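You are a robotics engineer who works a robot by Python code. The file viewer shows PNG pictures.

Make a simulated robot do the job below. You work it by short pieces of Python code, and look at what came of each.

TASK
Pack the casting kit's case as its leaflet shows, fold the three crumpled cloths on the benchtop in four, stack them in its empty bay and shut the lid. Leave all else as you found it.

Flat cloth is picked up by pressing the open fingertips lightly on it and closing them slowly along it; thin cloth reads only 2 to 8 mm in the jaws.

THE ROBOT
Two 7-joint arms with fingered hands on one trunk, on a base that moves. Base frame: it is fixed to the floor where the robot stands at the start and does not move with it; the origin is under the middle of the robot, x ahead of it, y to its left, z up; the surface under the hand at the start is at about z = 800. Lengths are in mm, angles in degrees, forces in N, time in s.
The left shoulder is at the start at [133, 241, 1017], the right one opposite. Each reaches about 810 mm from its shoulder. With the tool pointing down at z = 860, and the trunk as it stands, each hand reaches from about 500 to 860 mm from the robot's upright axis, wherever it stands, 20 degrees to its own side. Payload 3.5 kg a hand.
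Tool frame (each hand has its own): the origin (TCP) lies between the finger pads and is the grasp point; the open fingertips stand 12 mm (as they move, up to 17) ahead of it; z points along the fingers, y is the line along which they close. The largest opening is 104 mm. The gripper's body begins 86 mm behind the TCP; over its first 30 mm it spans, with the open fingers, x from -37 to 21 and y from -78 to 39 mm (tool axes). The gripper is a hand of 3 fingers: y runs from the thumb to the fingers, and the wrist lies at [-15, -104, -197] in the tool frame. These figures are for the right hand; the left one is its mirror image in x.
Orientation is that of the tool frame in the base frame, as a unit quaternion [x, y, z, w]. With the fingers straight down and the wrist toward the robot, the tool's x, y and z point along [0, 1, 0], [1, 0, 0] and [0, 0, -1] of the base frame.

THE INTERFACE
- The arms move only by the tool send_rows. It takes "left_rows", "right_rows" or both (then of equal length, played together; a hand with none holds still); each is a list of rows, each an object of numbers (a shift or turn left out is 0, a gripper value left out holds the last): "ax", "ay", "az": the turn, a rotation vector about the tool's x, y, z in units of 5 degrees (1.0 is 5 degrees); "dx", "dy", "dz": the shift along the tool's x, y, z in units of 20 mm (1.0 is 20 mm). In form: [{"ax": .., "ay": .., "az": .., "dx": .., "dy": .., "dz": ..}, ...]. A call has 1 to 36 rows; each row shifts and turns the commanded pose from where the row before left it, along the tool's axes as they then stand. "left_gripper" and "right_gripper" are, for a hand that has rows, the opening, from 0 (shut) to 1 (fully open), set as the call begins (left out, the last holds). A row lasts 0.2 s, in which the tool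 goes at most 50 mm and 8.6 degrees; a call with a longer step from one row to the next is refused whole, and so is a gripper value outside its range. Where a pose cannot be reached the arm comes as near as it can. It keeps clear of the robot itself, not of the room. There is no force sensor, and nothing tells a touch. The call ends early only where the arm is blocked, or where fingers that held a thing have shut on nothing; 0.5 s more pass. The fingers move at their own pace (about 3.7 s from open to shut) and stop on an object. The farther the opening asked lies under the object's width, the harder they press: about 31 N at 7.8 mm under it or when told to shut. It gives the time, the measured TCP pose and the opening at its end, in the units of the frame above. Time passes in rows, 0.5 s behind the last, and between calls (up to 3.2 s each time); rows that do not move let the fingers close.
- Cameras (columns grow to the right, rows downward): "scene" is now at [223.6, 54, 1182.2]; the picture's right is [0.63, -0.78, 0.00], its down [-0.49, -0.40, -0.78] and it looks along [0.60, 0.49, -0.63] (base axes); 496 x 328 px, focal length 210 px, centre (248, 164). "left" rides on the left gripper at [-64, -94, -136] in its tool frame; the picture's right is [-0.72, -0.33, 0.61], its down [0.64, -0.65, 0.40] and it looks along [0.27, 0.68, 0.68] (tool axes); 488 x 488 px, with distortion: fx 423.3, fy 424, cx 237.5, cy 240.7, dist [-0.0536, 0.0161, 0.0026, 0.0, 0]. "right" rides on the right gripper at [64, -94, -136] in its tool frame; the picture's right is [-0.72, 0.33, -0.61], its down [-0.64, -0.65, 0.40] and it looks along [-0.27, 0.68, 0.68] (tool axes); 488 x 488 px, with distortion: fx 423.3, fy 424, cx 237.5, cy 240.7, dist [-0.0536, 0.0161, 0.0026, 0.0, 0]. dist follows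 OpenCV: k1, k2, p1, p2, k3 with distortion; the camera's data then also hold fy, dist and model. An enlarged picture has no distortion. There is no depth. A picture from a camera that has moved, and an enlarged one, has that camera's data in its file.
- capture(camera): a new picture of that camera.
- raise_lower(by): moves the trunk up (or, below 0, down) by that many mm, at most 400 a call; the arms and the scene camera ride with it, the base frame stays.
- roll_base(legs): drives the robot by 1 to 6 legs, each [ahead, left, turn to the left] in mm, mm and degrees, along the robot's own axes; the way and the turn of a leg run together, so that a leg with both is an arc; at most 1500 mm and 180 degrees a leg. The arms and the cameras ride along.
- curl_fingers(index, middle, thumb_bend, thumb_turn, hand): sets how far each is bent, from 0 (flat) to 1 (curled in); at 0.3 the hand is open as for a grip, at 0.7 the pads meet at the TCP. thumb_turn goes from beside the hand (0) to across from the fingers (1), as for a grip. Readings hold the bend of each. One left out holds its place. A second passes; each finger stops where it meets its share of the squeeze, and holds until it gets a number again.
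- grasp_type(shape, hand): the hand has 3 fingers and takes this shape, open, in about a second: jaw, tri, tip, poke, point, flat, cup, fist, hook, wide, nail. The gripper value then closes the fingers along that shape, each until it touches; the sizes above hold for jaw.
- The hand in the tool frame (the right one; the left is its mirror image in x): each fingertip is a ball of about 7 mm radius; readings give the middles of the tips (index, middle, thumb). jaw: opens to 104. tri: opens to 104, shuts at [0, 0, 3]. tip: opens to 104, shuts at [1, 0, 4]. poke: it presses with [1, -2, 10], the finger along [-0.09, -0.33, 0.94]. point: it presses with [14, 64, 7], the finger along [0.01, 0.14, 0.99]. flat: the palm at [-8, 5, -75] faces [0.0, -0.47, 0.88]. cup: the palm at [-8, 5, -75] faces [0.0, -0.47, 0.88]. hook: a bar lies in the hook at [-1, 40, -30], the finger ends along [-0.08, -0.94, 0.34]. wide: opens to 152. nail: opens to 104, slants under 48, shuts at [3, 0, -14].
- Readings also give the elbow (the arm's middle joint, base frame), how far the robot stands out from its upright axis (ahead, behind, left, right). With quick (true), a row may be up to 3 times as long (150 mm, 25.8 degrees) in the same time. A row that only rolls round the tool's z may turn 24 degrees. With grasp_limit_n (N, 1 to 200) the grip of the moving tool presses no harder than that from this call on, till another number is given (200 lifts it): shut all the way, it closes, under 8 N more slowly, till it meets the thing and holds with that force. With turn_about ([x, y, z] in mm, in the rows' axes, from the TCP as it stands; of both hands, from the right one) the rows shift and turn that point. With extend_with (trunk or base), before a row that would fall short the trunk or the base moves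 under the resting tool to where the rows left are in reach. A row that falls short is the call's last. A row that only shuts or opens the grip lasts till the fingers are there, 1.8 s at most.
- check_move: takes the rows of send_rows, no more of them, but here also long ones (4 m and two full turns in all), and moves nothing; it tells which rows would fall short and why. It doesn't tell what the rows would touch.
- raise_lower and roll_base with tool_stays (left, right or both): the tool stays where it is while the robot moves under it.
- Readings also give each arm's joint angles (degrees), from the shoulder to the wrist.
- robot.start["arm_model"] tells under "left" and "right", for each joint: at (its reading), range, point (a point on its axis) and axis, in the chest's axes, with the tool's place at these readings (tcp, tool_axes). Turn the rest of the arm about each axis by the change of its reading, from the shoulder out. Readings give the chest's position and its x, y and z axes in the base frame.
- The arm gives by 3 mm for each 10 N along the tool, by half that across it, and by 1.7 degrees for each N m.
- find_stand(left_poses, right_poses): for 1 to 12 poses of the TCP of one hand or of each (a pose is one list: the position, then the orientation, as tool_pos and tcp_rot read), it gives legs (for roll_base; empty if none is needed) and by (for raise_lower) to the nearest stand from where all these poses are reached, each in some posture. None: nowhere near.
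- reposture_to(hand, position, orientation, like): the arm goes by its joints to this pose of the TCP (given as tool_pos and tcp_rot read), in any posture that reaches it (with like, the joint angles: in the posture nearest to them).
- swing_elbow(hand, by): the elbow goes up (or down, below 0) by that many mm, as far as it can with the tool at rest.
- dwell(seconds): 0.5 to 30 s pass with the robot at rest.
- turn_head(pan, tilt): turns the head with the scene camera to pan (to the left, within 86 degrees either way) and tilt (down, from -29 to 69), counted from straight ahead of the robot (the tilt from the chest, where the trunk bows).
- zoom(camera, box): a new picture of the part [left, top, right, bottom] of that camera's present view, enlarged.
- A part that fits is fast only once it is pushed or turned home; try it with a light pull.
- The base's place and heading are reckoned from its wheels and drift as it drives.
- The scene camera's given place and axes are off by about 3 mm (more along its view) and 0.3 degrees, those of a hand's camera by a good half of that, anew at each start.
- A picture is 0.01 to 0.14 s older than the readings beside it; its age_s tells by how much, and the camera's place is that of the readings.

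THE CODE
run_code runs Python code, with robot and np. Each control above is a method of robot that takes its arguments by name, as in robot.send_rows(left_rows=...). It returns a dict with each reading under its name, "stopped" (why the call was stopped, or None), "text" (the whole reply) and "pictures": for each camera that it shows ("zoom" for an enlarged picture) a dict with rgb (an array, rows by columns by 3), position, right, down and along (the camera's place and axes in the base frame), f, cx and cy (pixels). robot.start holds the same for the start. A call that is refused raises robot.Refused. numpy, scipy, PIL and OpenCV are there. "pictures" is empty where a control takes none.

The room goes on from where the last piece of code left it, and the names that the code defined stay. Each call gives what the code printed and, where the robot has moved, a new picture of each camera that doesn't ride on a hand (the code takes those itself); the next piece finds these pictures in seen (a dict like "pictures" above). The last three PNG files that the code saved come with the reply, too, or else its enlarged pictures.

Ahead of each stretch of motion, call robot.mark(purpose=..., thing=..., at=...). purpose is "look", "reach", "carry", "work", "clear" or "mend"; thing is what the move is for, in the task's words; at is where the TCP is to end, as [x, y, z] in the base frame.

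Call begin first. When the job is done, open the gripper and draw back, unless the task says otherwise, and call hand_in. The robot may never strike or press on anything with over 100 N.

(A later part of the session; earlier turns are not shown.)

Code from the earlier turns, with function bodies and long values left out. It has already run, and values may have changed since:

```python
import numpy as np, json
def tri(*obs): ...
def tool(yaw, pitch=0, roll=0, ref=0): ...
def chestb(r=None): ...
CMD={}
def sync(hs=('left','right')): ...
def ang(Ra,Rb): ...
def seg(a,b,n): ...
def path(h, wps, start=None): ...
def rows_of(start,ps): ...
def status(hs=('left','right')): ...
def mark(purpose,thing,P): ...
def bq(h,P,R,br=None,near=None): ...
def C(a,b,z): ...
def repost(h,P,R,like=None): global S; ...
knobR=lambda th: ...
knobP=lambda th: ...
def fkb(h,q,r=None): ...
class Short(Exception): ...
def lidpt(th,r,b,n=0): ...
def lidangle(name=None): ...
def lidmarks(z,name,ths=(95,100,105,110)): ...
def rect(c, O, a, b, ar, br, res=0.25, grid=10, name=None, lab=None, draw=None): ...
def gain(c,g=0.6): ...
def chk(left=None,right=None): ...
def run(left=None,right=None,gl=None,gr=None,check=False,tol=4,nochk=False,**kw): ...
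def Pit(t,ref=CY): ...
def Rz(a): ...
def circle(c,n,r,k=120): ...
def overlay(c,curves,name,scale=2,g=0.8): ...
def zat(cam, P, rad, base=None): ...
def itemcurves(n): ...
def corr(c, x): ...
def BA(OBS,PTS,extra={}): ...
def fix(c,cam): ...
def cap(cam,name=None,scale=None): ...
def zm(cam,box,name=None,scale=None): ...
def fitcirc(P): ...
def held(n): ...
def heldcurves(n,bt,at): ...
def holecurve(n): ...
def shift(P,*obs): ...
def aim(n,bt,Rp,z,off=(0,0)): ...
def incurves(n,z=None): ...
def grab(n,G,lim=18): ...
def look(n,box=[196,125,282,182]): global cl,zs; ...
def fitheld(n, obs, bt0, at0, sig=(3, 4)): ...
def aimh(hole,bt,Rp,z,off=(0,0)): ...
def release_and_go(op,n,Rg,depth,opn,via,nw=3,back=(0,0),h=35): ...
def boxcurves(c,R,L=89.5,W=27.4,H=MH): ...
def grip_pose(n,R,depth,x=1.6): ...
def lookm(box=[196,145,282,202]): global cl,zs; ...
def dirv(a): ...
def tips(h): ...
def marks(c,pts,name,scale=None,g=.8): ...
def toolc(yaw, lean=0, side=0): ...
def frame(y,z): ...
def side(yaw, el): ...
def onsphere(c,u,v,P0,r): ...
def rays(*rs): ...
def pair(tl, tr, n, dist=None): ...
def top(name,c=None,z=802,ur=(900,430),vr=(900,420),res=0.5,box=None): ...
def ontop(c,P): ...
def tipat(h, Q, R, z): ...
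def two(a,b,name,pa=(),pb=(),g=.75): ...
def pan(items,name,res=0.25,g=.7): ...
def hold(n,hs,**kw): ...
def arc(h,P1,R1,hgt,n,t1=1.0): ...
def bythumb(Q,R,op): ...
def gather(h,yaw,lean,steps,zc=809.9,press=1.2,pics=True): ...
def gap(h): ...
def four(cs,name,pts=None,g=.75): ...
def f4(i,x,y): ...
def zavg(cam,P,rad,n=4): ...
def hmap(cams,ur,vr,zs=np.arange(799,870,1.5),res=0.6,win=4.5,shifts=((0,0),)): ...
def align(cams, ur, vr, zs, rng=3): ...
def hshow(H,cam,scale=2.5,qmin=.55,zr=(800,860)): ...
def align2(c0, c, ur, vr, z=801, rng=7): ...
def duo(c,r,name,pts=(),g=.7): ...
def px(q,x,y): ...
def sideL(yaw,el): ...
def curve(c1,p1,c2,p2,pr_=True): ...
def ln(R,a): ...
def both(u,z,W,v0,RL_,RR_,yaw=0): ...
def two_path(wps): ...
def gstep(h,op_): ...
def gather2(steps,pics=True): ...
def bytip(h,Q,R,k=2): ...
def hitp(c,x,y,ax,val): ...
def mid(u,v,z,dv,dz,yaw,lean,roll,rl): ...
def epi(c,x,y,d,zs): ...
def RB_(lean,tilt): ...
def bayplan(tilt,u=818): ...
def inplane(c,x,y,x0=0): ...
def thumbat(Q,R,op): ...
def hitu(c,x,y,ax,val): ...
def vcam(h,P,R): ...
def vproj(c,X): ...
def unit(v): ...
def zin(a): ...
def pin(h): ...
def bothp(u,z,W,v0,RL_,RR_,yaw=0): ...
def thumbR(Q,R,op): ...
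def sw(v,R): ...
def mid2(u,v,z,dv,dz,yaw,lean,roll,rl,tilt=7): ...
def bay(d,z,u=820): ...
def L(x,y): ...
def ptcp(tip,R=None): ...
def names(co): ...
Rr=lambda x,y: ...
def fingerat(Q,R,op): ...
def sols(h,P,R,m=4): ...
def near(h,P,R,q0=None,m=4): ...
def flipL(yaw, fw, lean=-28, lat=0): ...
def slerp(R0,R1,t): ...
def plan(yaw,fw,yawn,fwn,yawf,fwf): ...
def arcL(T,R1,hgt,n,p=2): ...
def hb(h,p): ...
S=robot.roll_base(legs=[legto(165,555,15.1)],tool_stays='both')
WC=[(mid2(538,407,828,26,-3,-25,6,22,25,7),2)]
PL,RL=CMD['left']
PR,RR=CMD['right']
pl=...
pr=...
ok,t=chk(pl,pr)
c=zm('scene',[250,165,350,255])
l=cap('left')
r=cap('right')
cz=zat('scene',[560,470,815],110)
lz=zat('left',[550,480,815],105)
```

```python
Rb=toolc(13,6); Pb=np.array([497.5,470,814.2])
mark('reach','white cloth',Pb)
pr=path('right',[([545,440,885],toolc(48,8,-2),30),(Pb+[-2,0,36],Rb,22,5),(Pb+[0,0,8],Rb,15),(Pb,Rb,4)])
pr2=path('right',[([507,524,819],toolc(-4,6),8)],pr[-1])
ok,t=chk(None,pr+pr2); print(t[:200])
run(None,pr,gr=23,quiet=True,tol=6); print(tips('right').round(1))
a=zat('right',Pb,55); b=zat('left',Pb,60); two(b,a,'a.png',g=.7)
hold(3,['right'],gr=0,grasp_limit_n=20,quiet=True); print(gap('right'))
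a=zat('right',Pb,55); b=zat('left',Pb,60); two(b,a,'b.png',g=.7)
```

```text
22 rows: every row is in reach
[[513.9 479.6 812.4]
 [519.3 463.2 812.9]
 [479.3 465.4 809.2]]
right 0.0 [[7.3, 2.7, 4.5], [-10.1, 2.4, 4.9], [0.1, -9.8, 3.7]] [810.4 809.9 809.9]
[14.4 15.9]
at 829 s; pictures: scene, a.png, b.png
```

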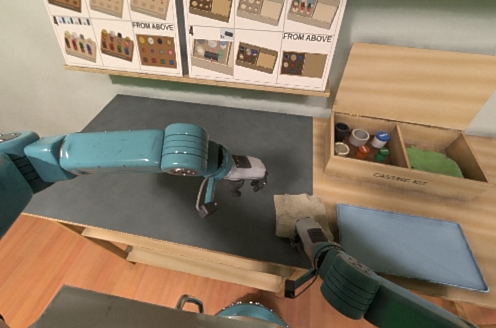

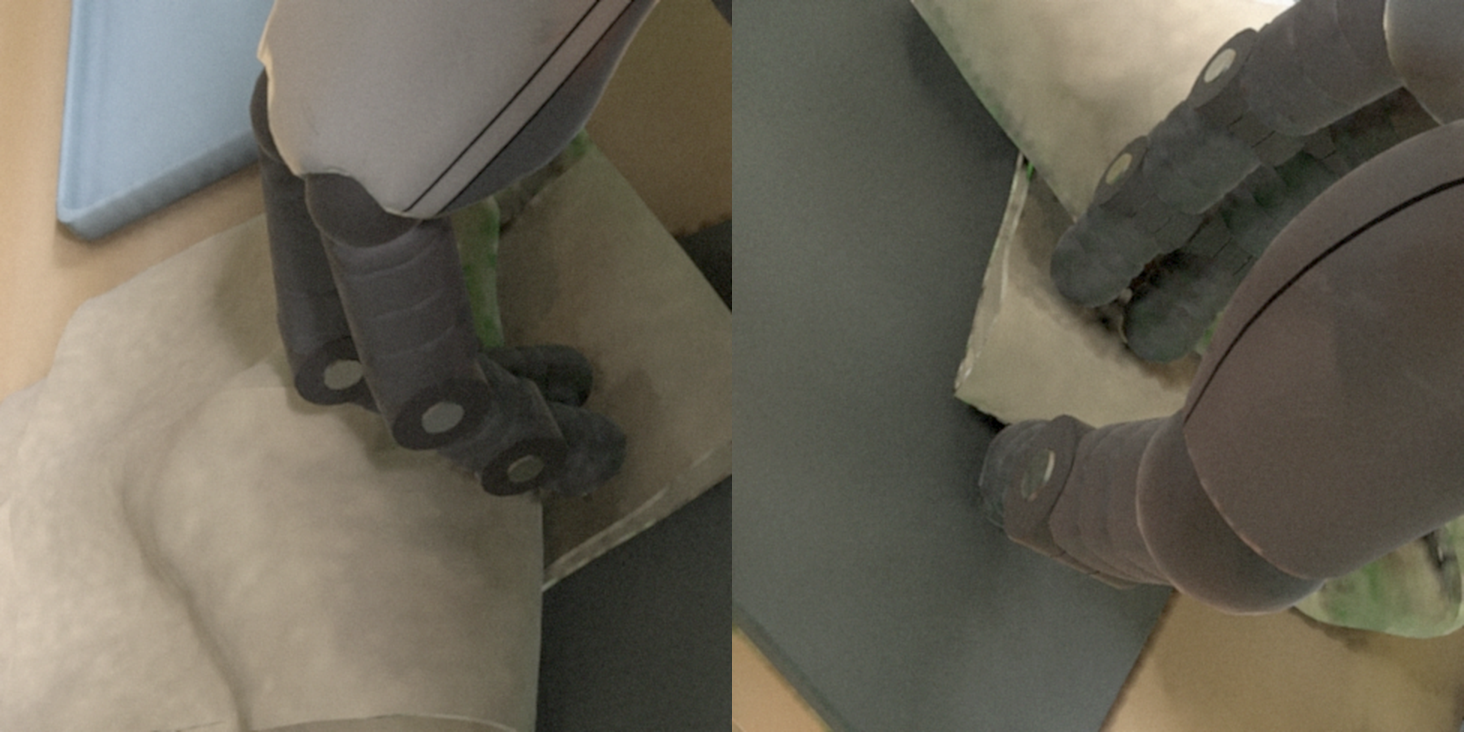

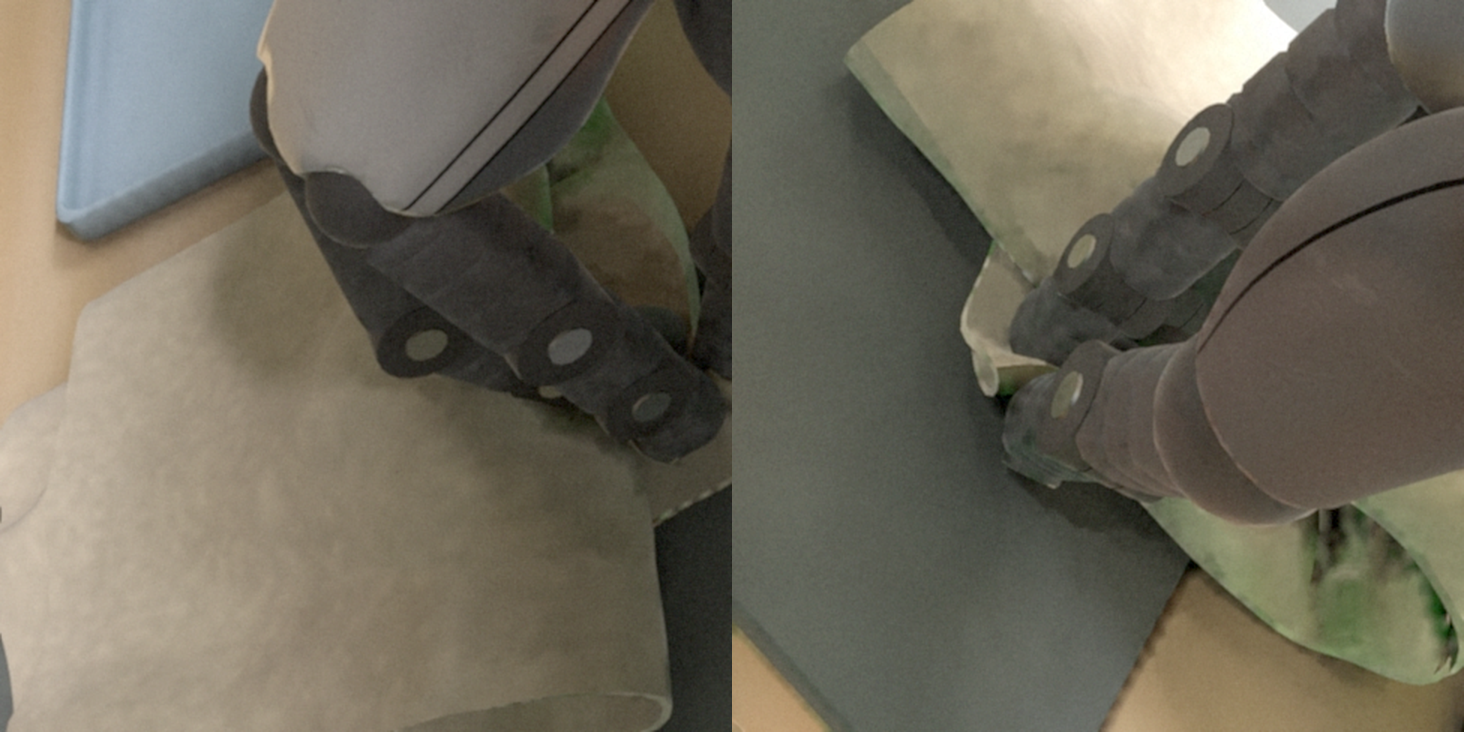

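```python
mark('work','white cloth',[503,521,818])
run(None,path('right',[(Pb+[0,3,4],Rb,5),([503,521,818],toolc(0,6),7)]),quiet=True); print(gap('right'))
a=zat('right',[520,500,815],90); b=zat('left',[560,490,815],110); two(b,a,'b.png',g=.7)
c=zm('scene',[250,165,350,255]); top('t.png',c,z=808,ur=(700,450),vr=(620,360),res=0.25)
```

```text
[14.4 15.9]
at 831 s; pictures: scene, b.png, t.png
```

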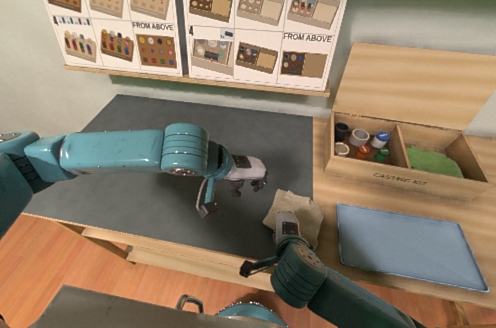

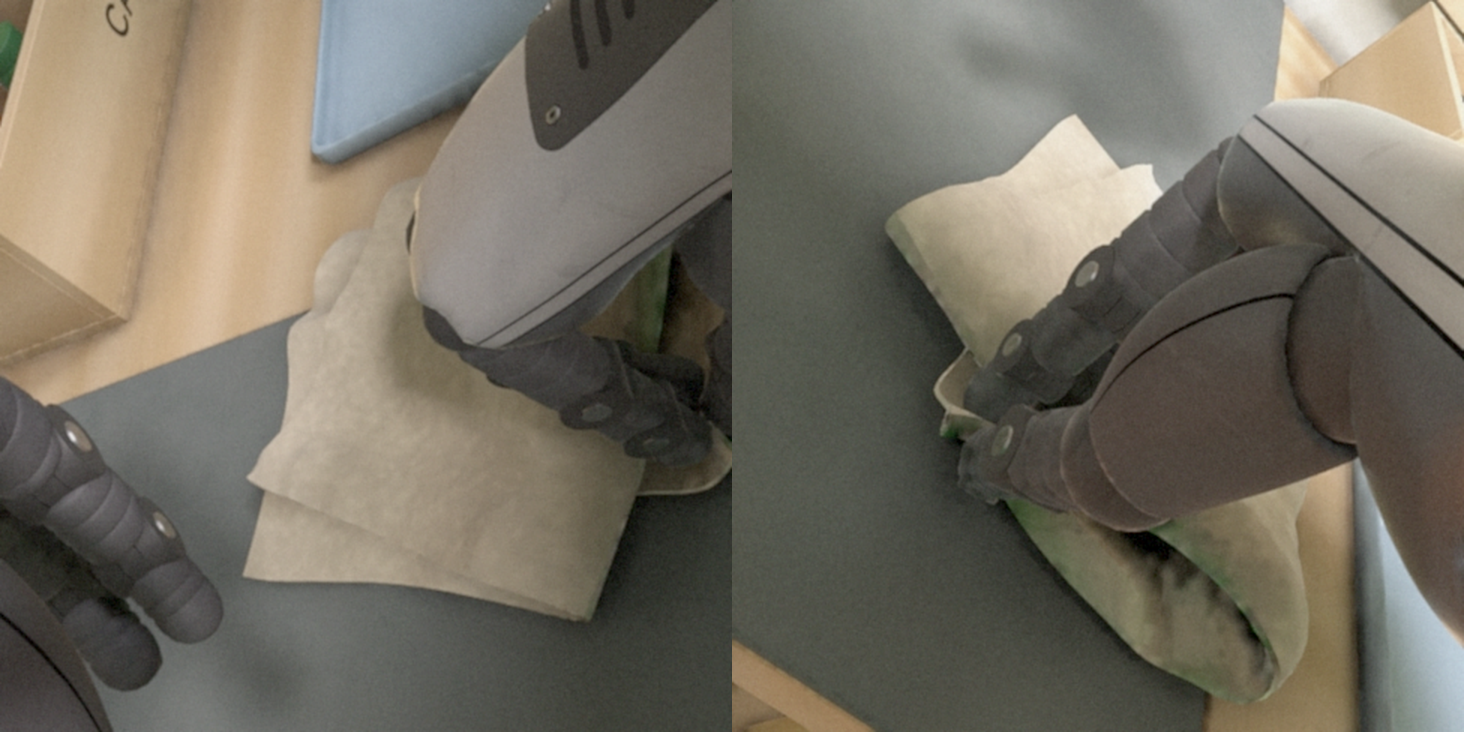

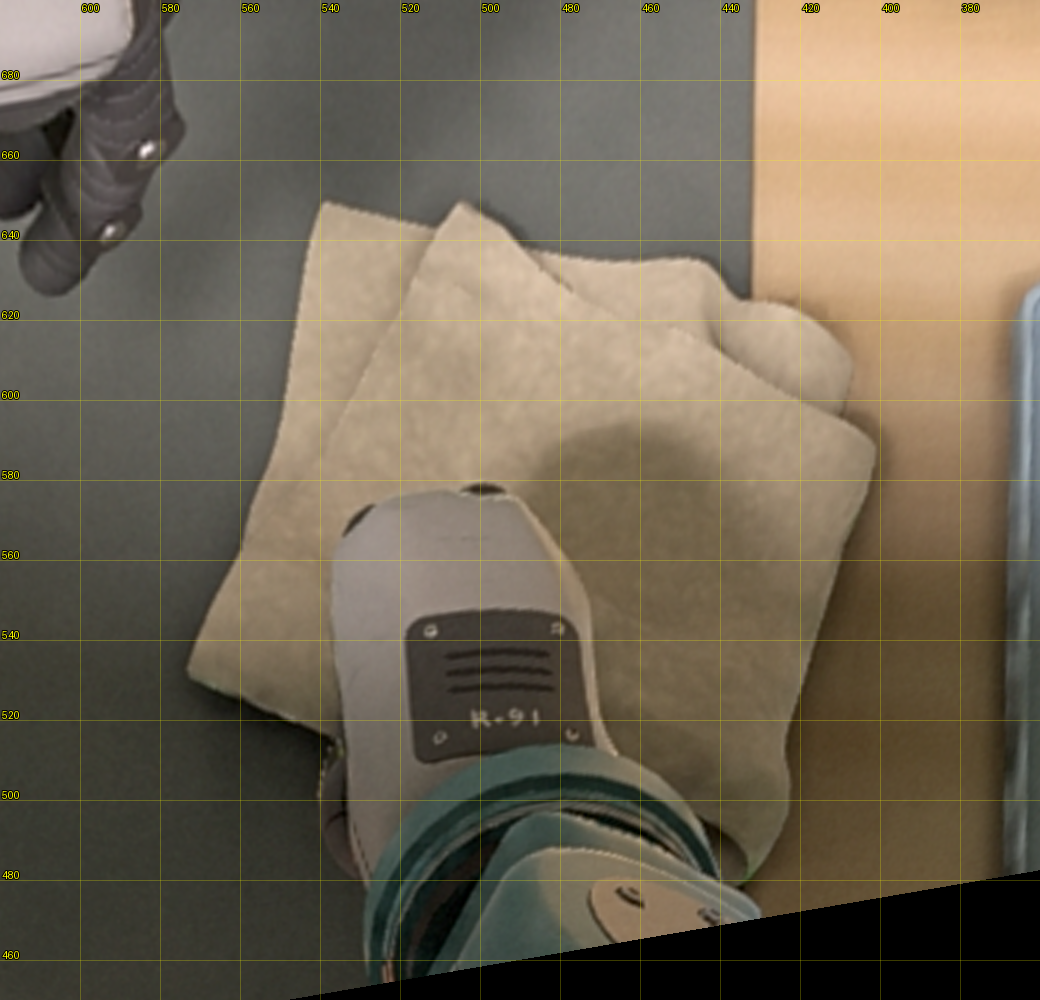

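```python
PR,RR=CMD['right']
mark('clear','white cloth',[515,500,870])
pr=path('right',[(PR+[-4,0,0],None,40,2),(PR+[-8,0,3],None,40,1),(PR+[-10,0,16],None,40,1),(PR+[-5,-5,40],None,40,1),([500,490,875],toolc(10,4),40,1)])
run(None,pr,gr=20,quiet=True)
a=zat('right',[550,510,815],100); b=zat('left',[560,490,815],110); two(b,a,'b.png',g=.7)
c=zm('scene',[250,165,350,255])
pan([(c,810,(600,380),(680,460)),(a,815,(600,380),(680,460)),(b,815,(600,380),(680,460))],'p.png',res=0.36)
```

```text
Traceback (most recent call last):
  File "code358", line 4, in <module>
    run(None,pr,gr=20,quiet=True)
    ~~~^^^^^^^^^^^^^^^^^^^^^^^^^^
  File "code29", line 14, in run
    if not ok: raise Short('not sent: '+t)
               ^^^^^^^^^^^^^^^^^^^^^^^^^^^
Short: not sent: 7 rows: right hand would fall short: row 4, 5 (row 4: the arm would meet the robot's body; short by 10.0 mm and 0.0 degrees; another posture of the arm reaches the last pose; with extend_with the robot looks for a place from which the rows are in reach)
at 831 s; pictures: scene
```

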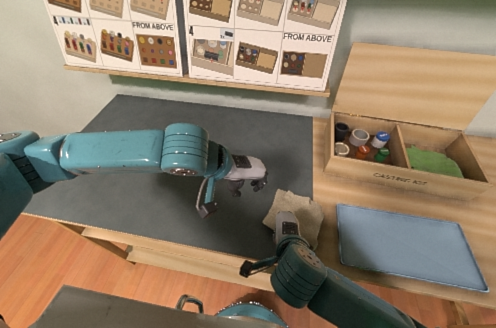

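```python
import linecache
status(); print(gap('right'),tips('right').round(1)); print(S['robot x, y, heading'])
c=cap('scene','s.png')
c=zm('scene',[250,165,350,255],'z.png'); top('t.png',c,z=808,ur=(700,450),vr=(620,360),res=0.25)
```

```text
left at [560.3 619.4 930.5] err [ 0.3 -0.6  0.5] 0.4 open 30.2 q [67, 41, -78, 129, 45, -67, 30]
right at [502.9 520.8 818.2] err [-0.1 -0.2  0.2] 0.1 open 0.0 q [19, 19, -68, 123, -21, -94, 66]
[14.4 15.9] [[506.1 528.1 814. ]
 [505.8 510.7 813.6]
 [493.6 520.9 813.5]]
[13.2, 579.1, 15.3]
at 831 s; pictures: s.png, z.png, t.png
```

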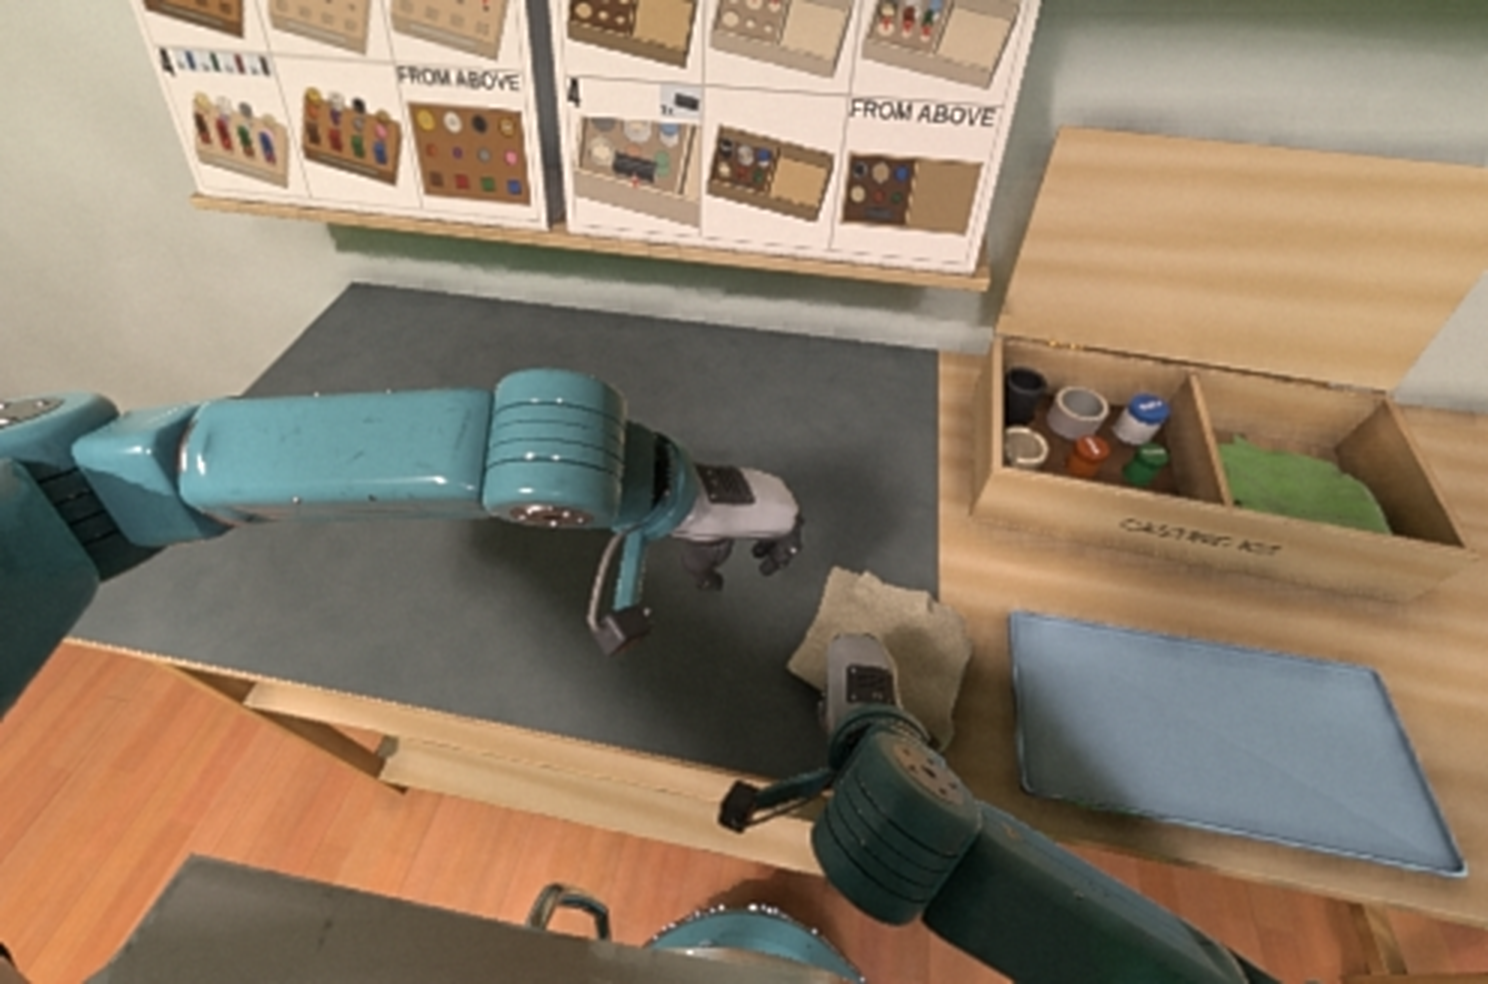

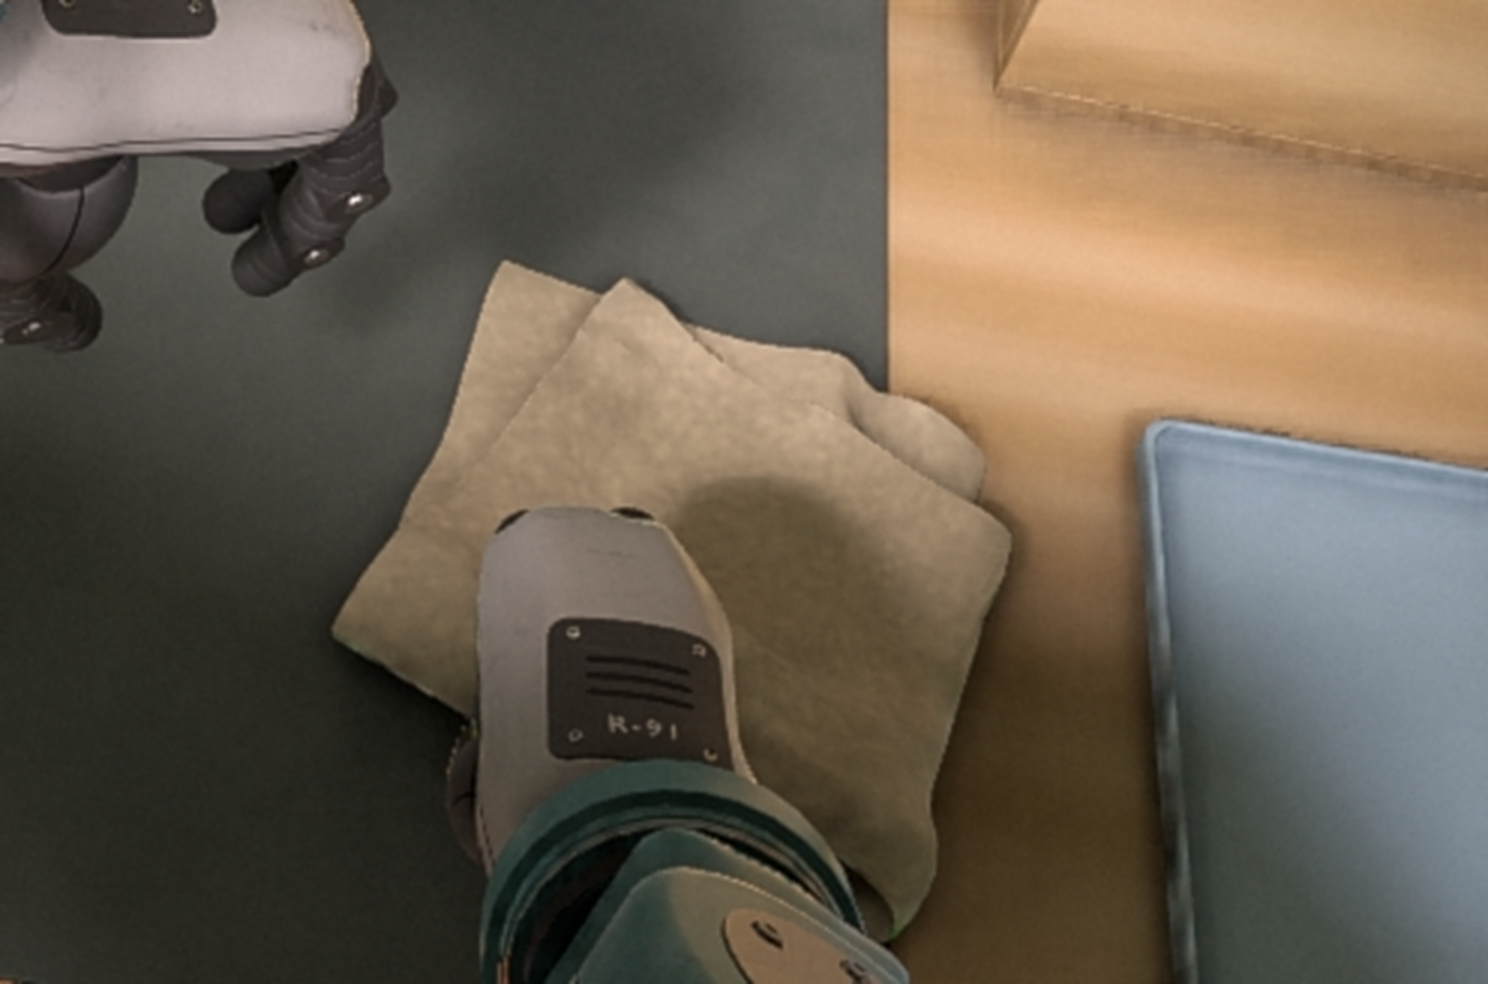

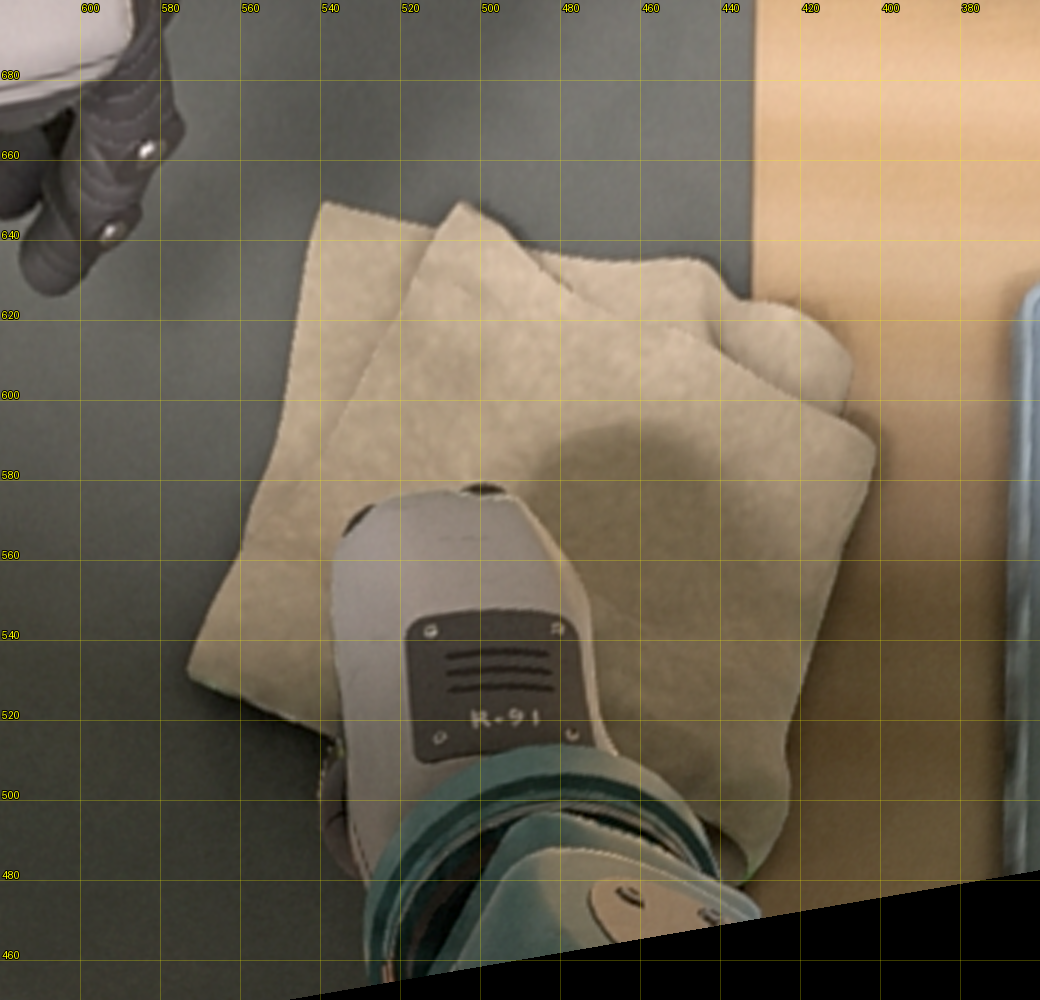

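```python
ks=sorted([k for k in linecache.cache if k.startswith('code')],key=lambda k:int(k[4:]))
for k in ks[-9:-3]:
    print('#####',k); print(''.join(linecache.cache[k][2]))
for yaw,P in [(20,(510,515,860)),(30,(515,510,880)),(40,(530,500,900)),(50,(530,500,900)),(60,(540,480,900))]:
    p=path('right',[((503,521,830),toolc(2,6),6),(P,toolc(yaw,6),20)])
    print(yaw,chk(right=p))
```

```text
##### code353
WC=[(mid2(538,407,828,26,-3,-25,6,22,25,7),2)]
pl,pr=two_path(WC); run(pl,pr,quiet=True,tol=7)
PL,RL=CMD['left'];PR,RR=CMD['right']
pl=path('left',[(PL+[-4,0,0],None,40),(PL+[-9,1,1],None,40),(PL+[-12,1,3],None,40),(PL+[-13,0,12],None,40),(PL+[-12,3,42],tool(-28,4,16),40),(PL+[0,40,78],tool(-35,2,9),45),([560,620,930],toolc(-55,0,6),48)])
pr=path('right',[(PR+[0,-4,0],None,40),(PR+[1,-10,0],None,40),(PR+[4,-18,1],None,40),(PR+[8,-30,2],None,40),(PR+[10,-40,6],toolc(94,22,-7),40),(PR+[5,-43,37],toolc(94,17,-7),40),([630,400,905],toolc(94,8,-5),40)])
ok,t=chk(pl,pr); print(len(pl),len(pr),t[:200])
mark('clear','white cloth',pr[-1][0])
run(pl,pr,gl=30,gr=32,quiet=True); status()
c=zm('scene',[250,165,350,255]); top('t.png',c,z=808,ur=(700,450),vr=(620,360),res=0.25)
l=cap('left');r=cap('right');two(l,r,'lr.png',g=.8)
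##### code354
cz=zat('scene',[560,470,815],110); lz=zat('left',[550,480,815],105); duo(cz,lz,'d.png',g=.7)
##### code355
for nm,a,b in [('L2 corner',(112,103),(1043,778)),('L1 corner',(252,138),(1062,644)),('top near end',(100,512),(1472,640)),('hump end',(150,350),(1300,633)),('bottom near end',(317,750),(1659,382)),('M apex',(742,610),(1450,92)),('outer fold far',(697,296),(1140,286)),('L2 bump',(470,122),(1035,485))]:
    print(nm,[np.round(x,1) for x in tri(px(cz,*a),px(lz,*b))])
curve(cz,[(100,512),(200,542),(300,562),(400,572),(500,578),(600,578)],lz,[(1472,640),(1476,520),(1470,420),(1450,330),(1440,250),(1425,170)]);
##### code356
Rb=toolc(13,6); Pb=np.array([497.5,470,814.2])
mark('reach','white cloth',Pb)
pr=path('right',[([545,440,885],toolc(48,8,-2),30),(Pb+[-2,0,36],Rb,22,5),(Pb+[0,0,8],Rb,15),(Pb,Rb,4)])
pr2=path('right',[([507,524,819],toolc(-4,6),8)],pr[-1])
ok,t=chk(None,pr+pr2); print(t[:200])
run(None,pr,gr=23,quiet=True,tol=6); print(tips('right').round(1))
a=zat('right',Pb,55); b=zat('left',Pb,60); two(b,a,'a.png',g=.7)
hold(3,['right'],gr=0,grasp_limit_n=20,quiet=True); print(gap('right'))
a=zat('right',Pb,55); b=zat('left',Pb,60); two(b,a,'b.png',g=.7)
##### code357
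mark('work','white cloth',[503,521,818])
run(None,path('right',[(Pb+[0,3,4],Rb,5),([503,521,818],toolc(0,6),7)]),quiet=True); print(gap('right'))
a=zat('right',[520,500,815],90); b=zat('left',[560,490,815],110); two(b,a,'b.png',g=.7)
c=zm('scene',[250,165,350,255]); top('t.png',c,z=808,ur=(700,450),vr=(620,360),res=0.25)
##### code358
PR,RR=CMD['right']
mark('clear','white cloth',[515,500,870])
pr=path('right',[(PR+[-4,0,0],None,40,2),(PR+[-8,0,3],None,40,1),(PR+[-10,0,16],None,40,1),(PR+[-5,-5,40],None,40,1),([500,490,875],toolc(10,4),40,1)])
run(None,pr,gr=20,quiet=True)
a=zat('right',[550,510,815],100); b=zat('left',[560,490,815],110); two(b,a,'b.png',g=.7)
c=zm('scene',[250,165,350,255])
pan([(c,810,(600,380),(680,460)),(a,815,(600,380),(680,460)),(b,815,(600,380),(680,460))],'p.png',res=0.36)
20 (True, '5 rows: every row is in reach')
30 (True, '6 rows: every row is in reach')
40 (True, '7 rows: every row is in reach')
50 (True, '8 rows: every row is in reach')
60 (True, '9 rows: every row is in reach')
at 831 s; pictures: scene
```

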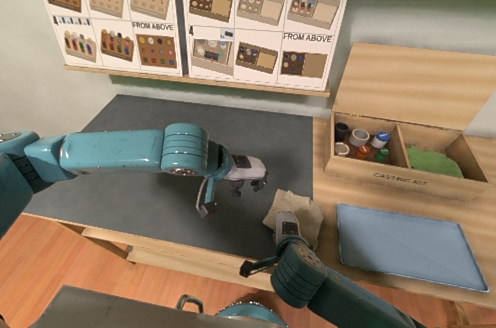

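```python
PR,RR=CMD['right']
end=([525,470,880],toolc(45,6))
pr=path('right',[(PR+[-3,0,0],None,40,2),(PR+[-5,0,4],toolc(1,6),40,1),(PR+[-5,0,16],toolc(6,6),40,1),(PR+[0,-8,38],toolc(14,6),40,1),(end[0],end[1],40)])
print(chk(None,pr))
mark('clear','white cloth',end[0])
run(None,pr,gr=20,quiet=True); status()
a=zat('right',[550,500,815],110); b=zat('left',[560,490,815],120); two(b,a,'b.png',g=.7)
c=zm('scene',[250,165,350,265]); top('t.png',c,z=808,ur=(700,450),vr=(620,360),res=0.25)
```

```text
(True, '9 rows: every row is in reach')
left at [560.2 619.4 930.4] err [ 0.2 -0.6  0.4] 0.4 open 30.2 q [67, 41, -78, 128, 44, -67, 30]
right at [524.9 469.6 879.9] err [-0.1 -0.4 -0.1] 0.2 open 19.2 q [37, 48, -63, 134, 27, -62, 32]
at 833 s; pictures: scene, b.png, t.png
```

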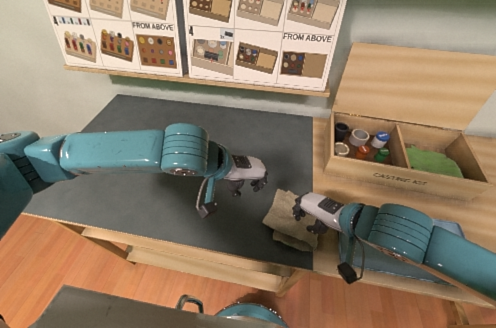

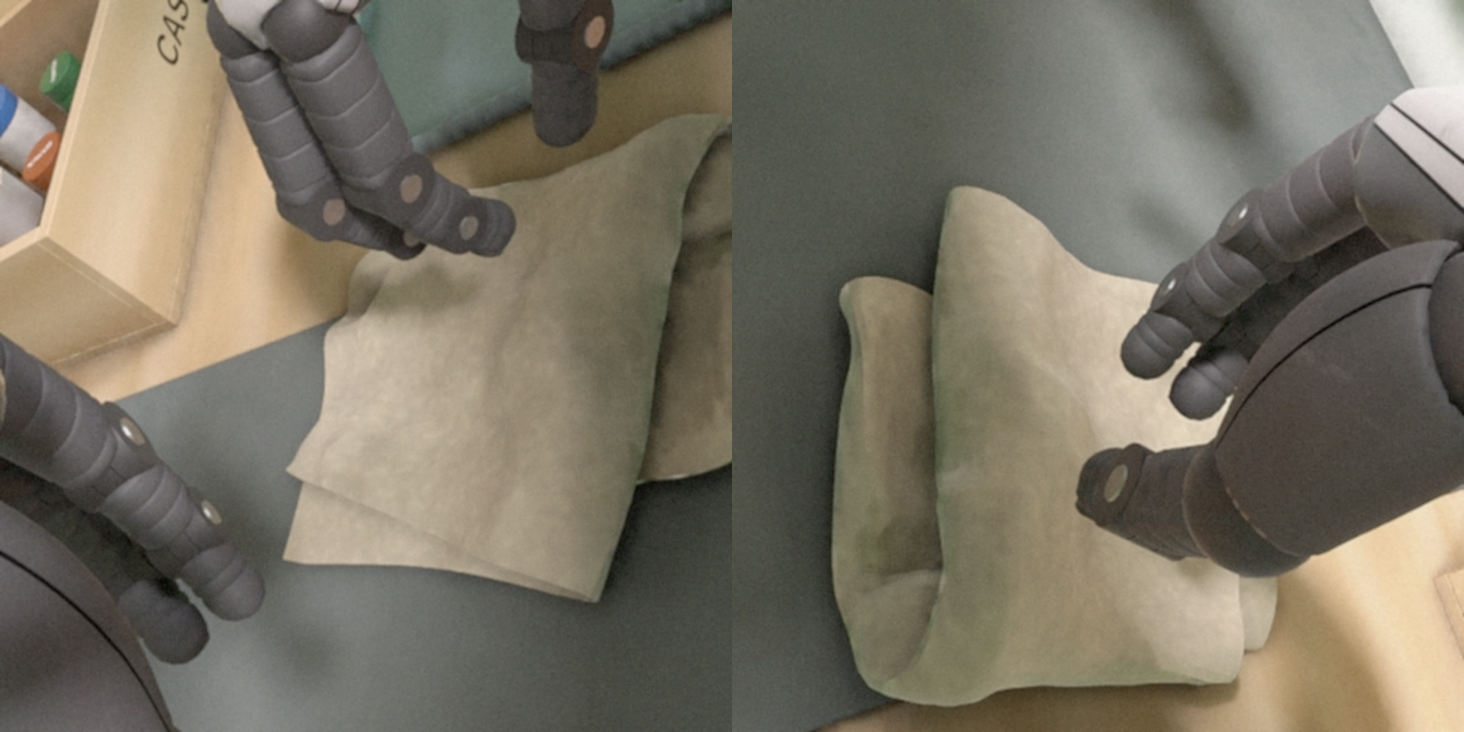

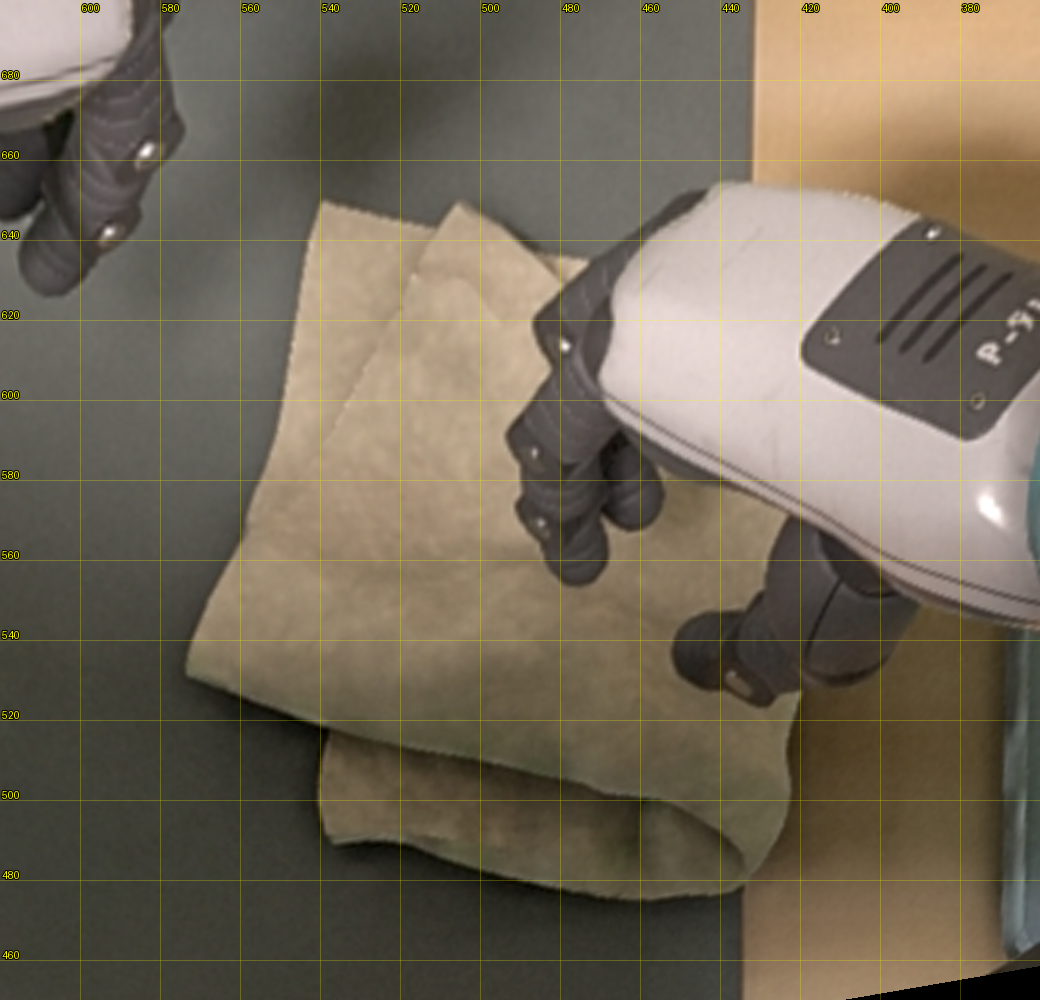

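```python
R0=toolc(72,6); R1=toolc(79,6)
T=np.array(S['right_fingertips']); off=(R0@T.T).T; print(off.round(1))
z0=813.2-off[:,2].mean()
P0=np.array([531,513,z0]); P1=np.array([506,488,z0])
pr=path('right',[(P0+[0,-4,25],R0,25),(P0+[0,0,6],R0,12),(P0,R0,4)])
pr2=path('right',[(P1,R1,6)],pr[-1])
print(chk(None,pr+pr2))
mark('reach','white cloth',P0)
run(None,pr,quiet=True); print(tips('right').round(1))
a=zat('right',[530,500,815],90); b=zat('left',[540,490,815],110); two(b,a,'a.png',g=.7)
mark('work','white cloth',P1)
run(None,pr2,quiet=True); print(tips('right').round(1))
a=zat('right',[530,490,815],100); b=zat('left',[560,490,815],120); two(b,a,'b.png',g=.7)
c=zm('scene',[250,165,350,265]); top('t.png',c,z=808,ur=(700,450),vr=(620,360),res=0.25)
```

```text
[[ -0.7  18.3  -2.1]
 [ 15.9  13.1  -3.2]
 [ -5.  -16.8  -5.2]]
(True, '14 rows: every row is in reach')
[[530.1 530.4 815. ]
 [546.7 525.3 813.9]
 [525.8 495.3 811.9]]
[[503.6 505.6 815. ]
 [520.7 502.5 813.8]
 [503.5 470.2 812. ]]
at 836 s; pictures: scene, a.png, b.png, t.png
```

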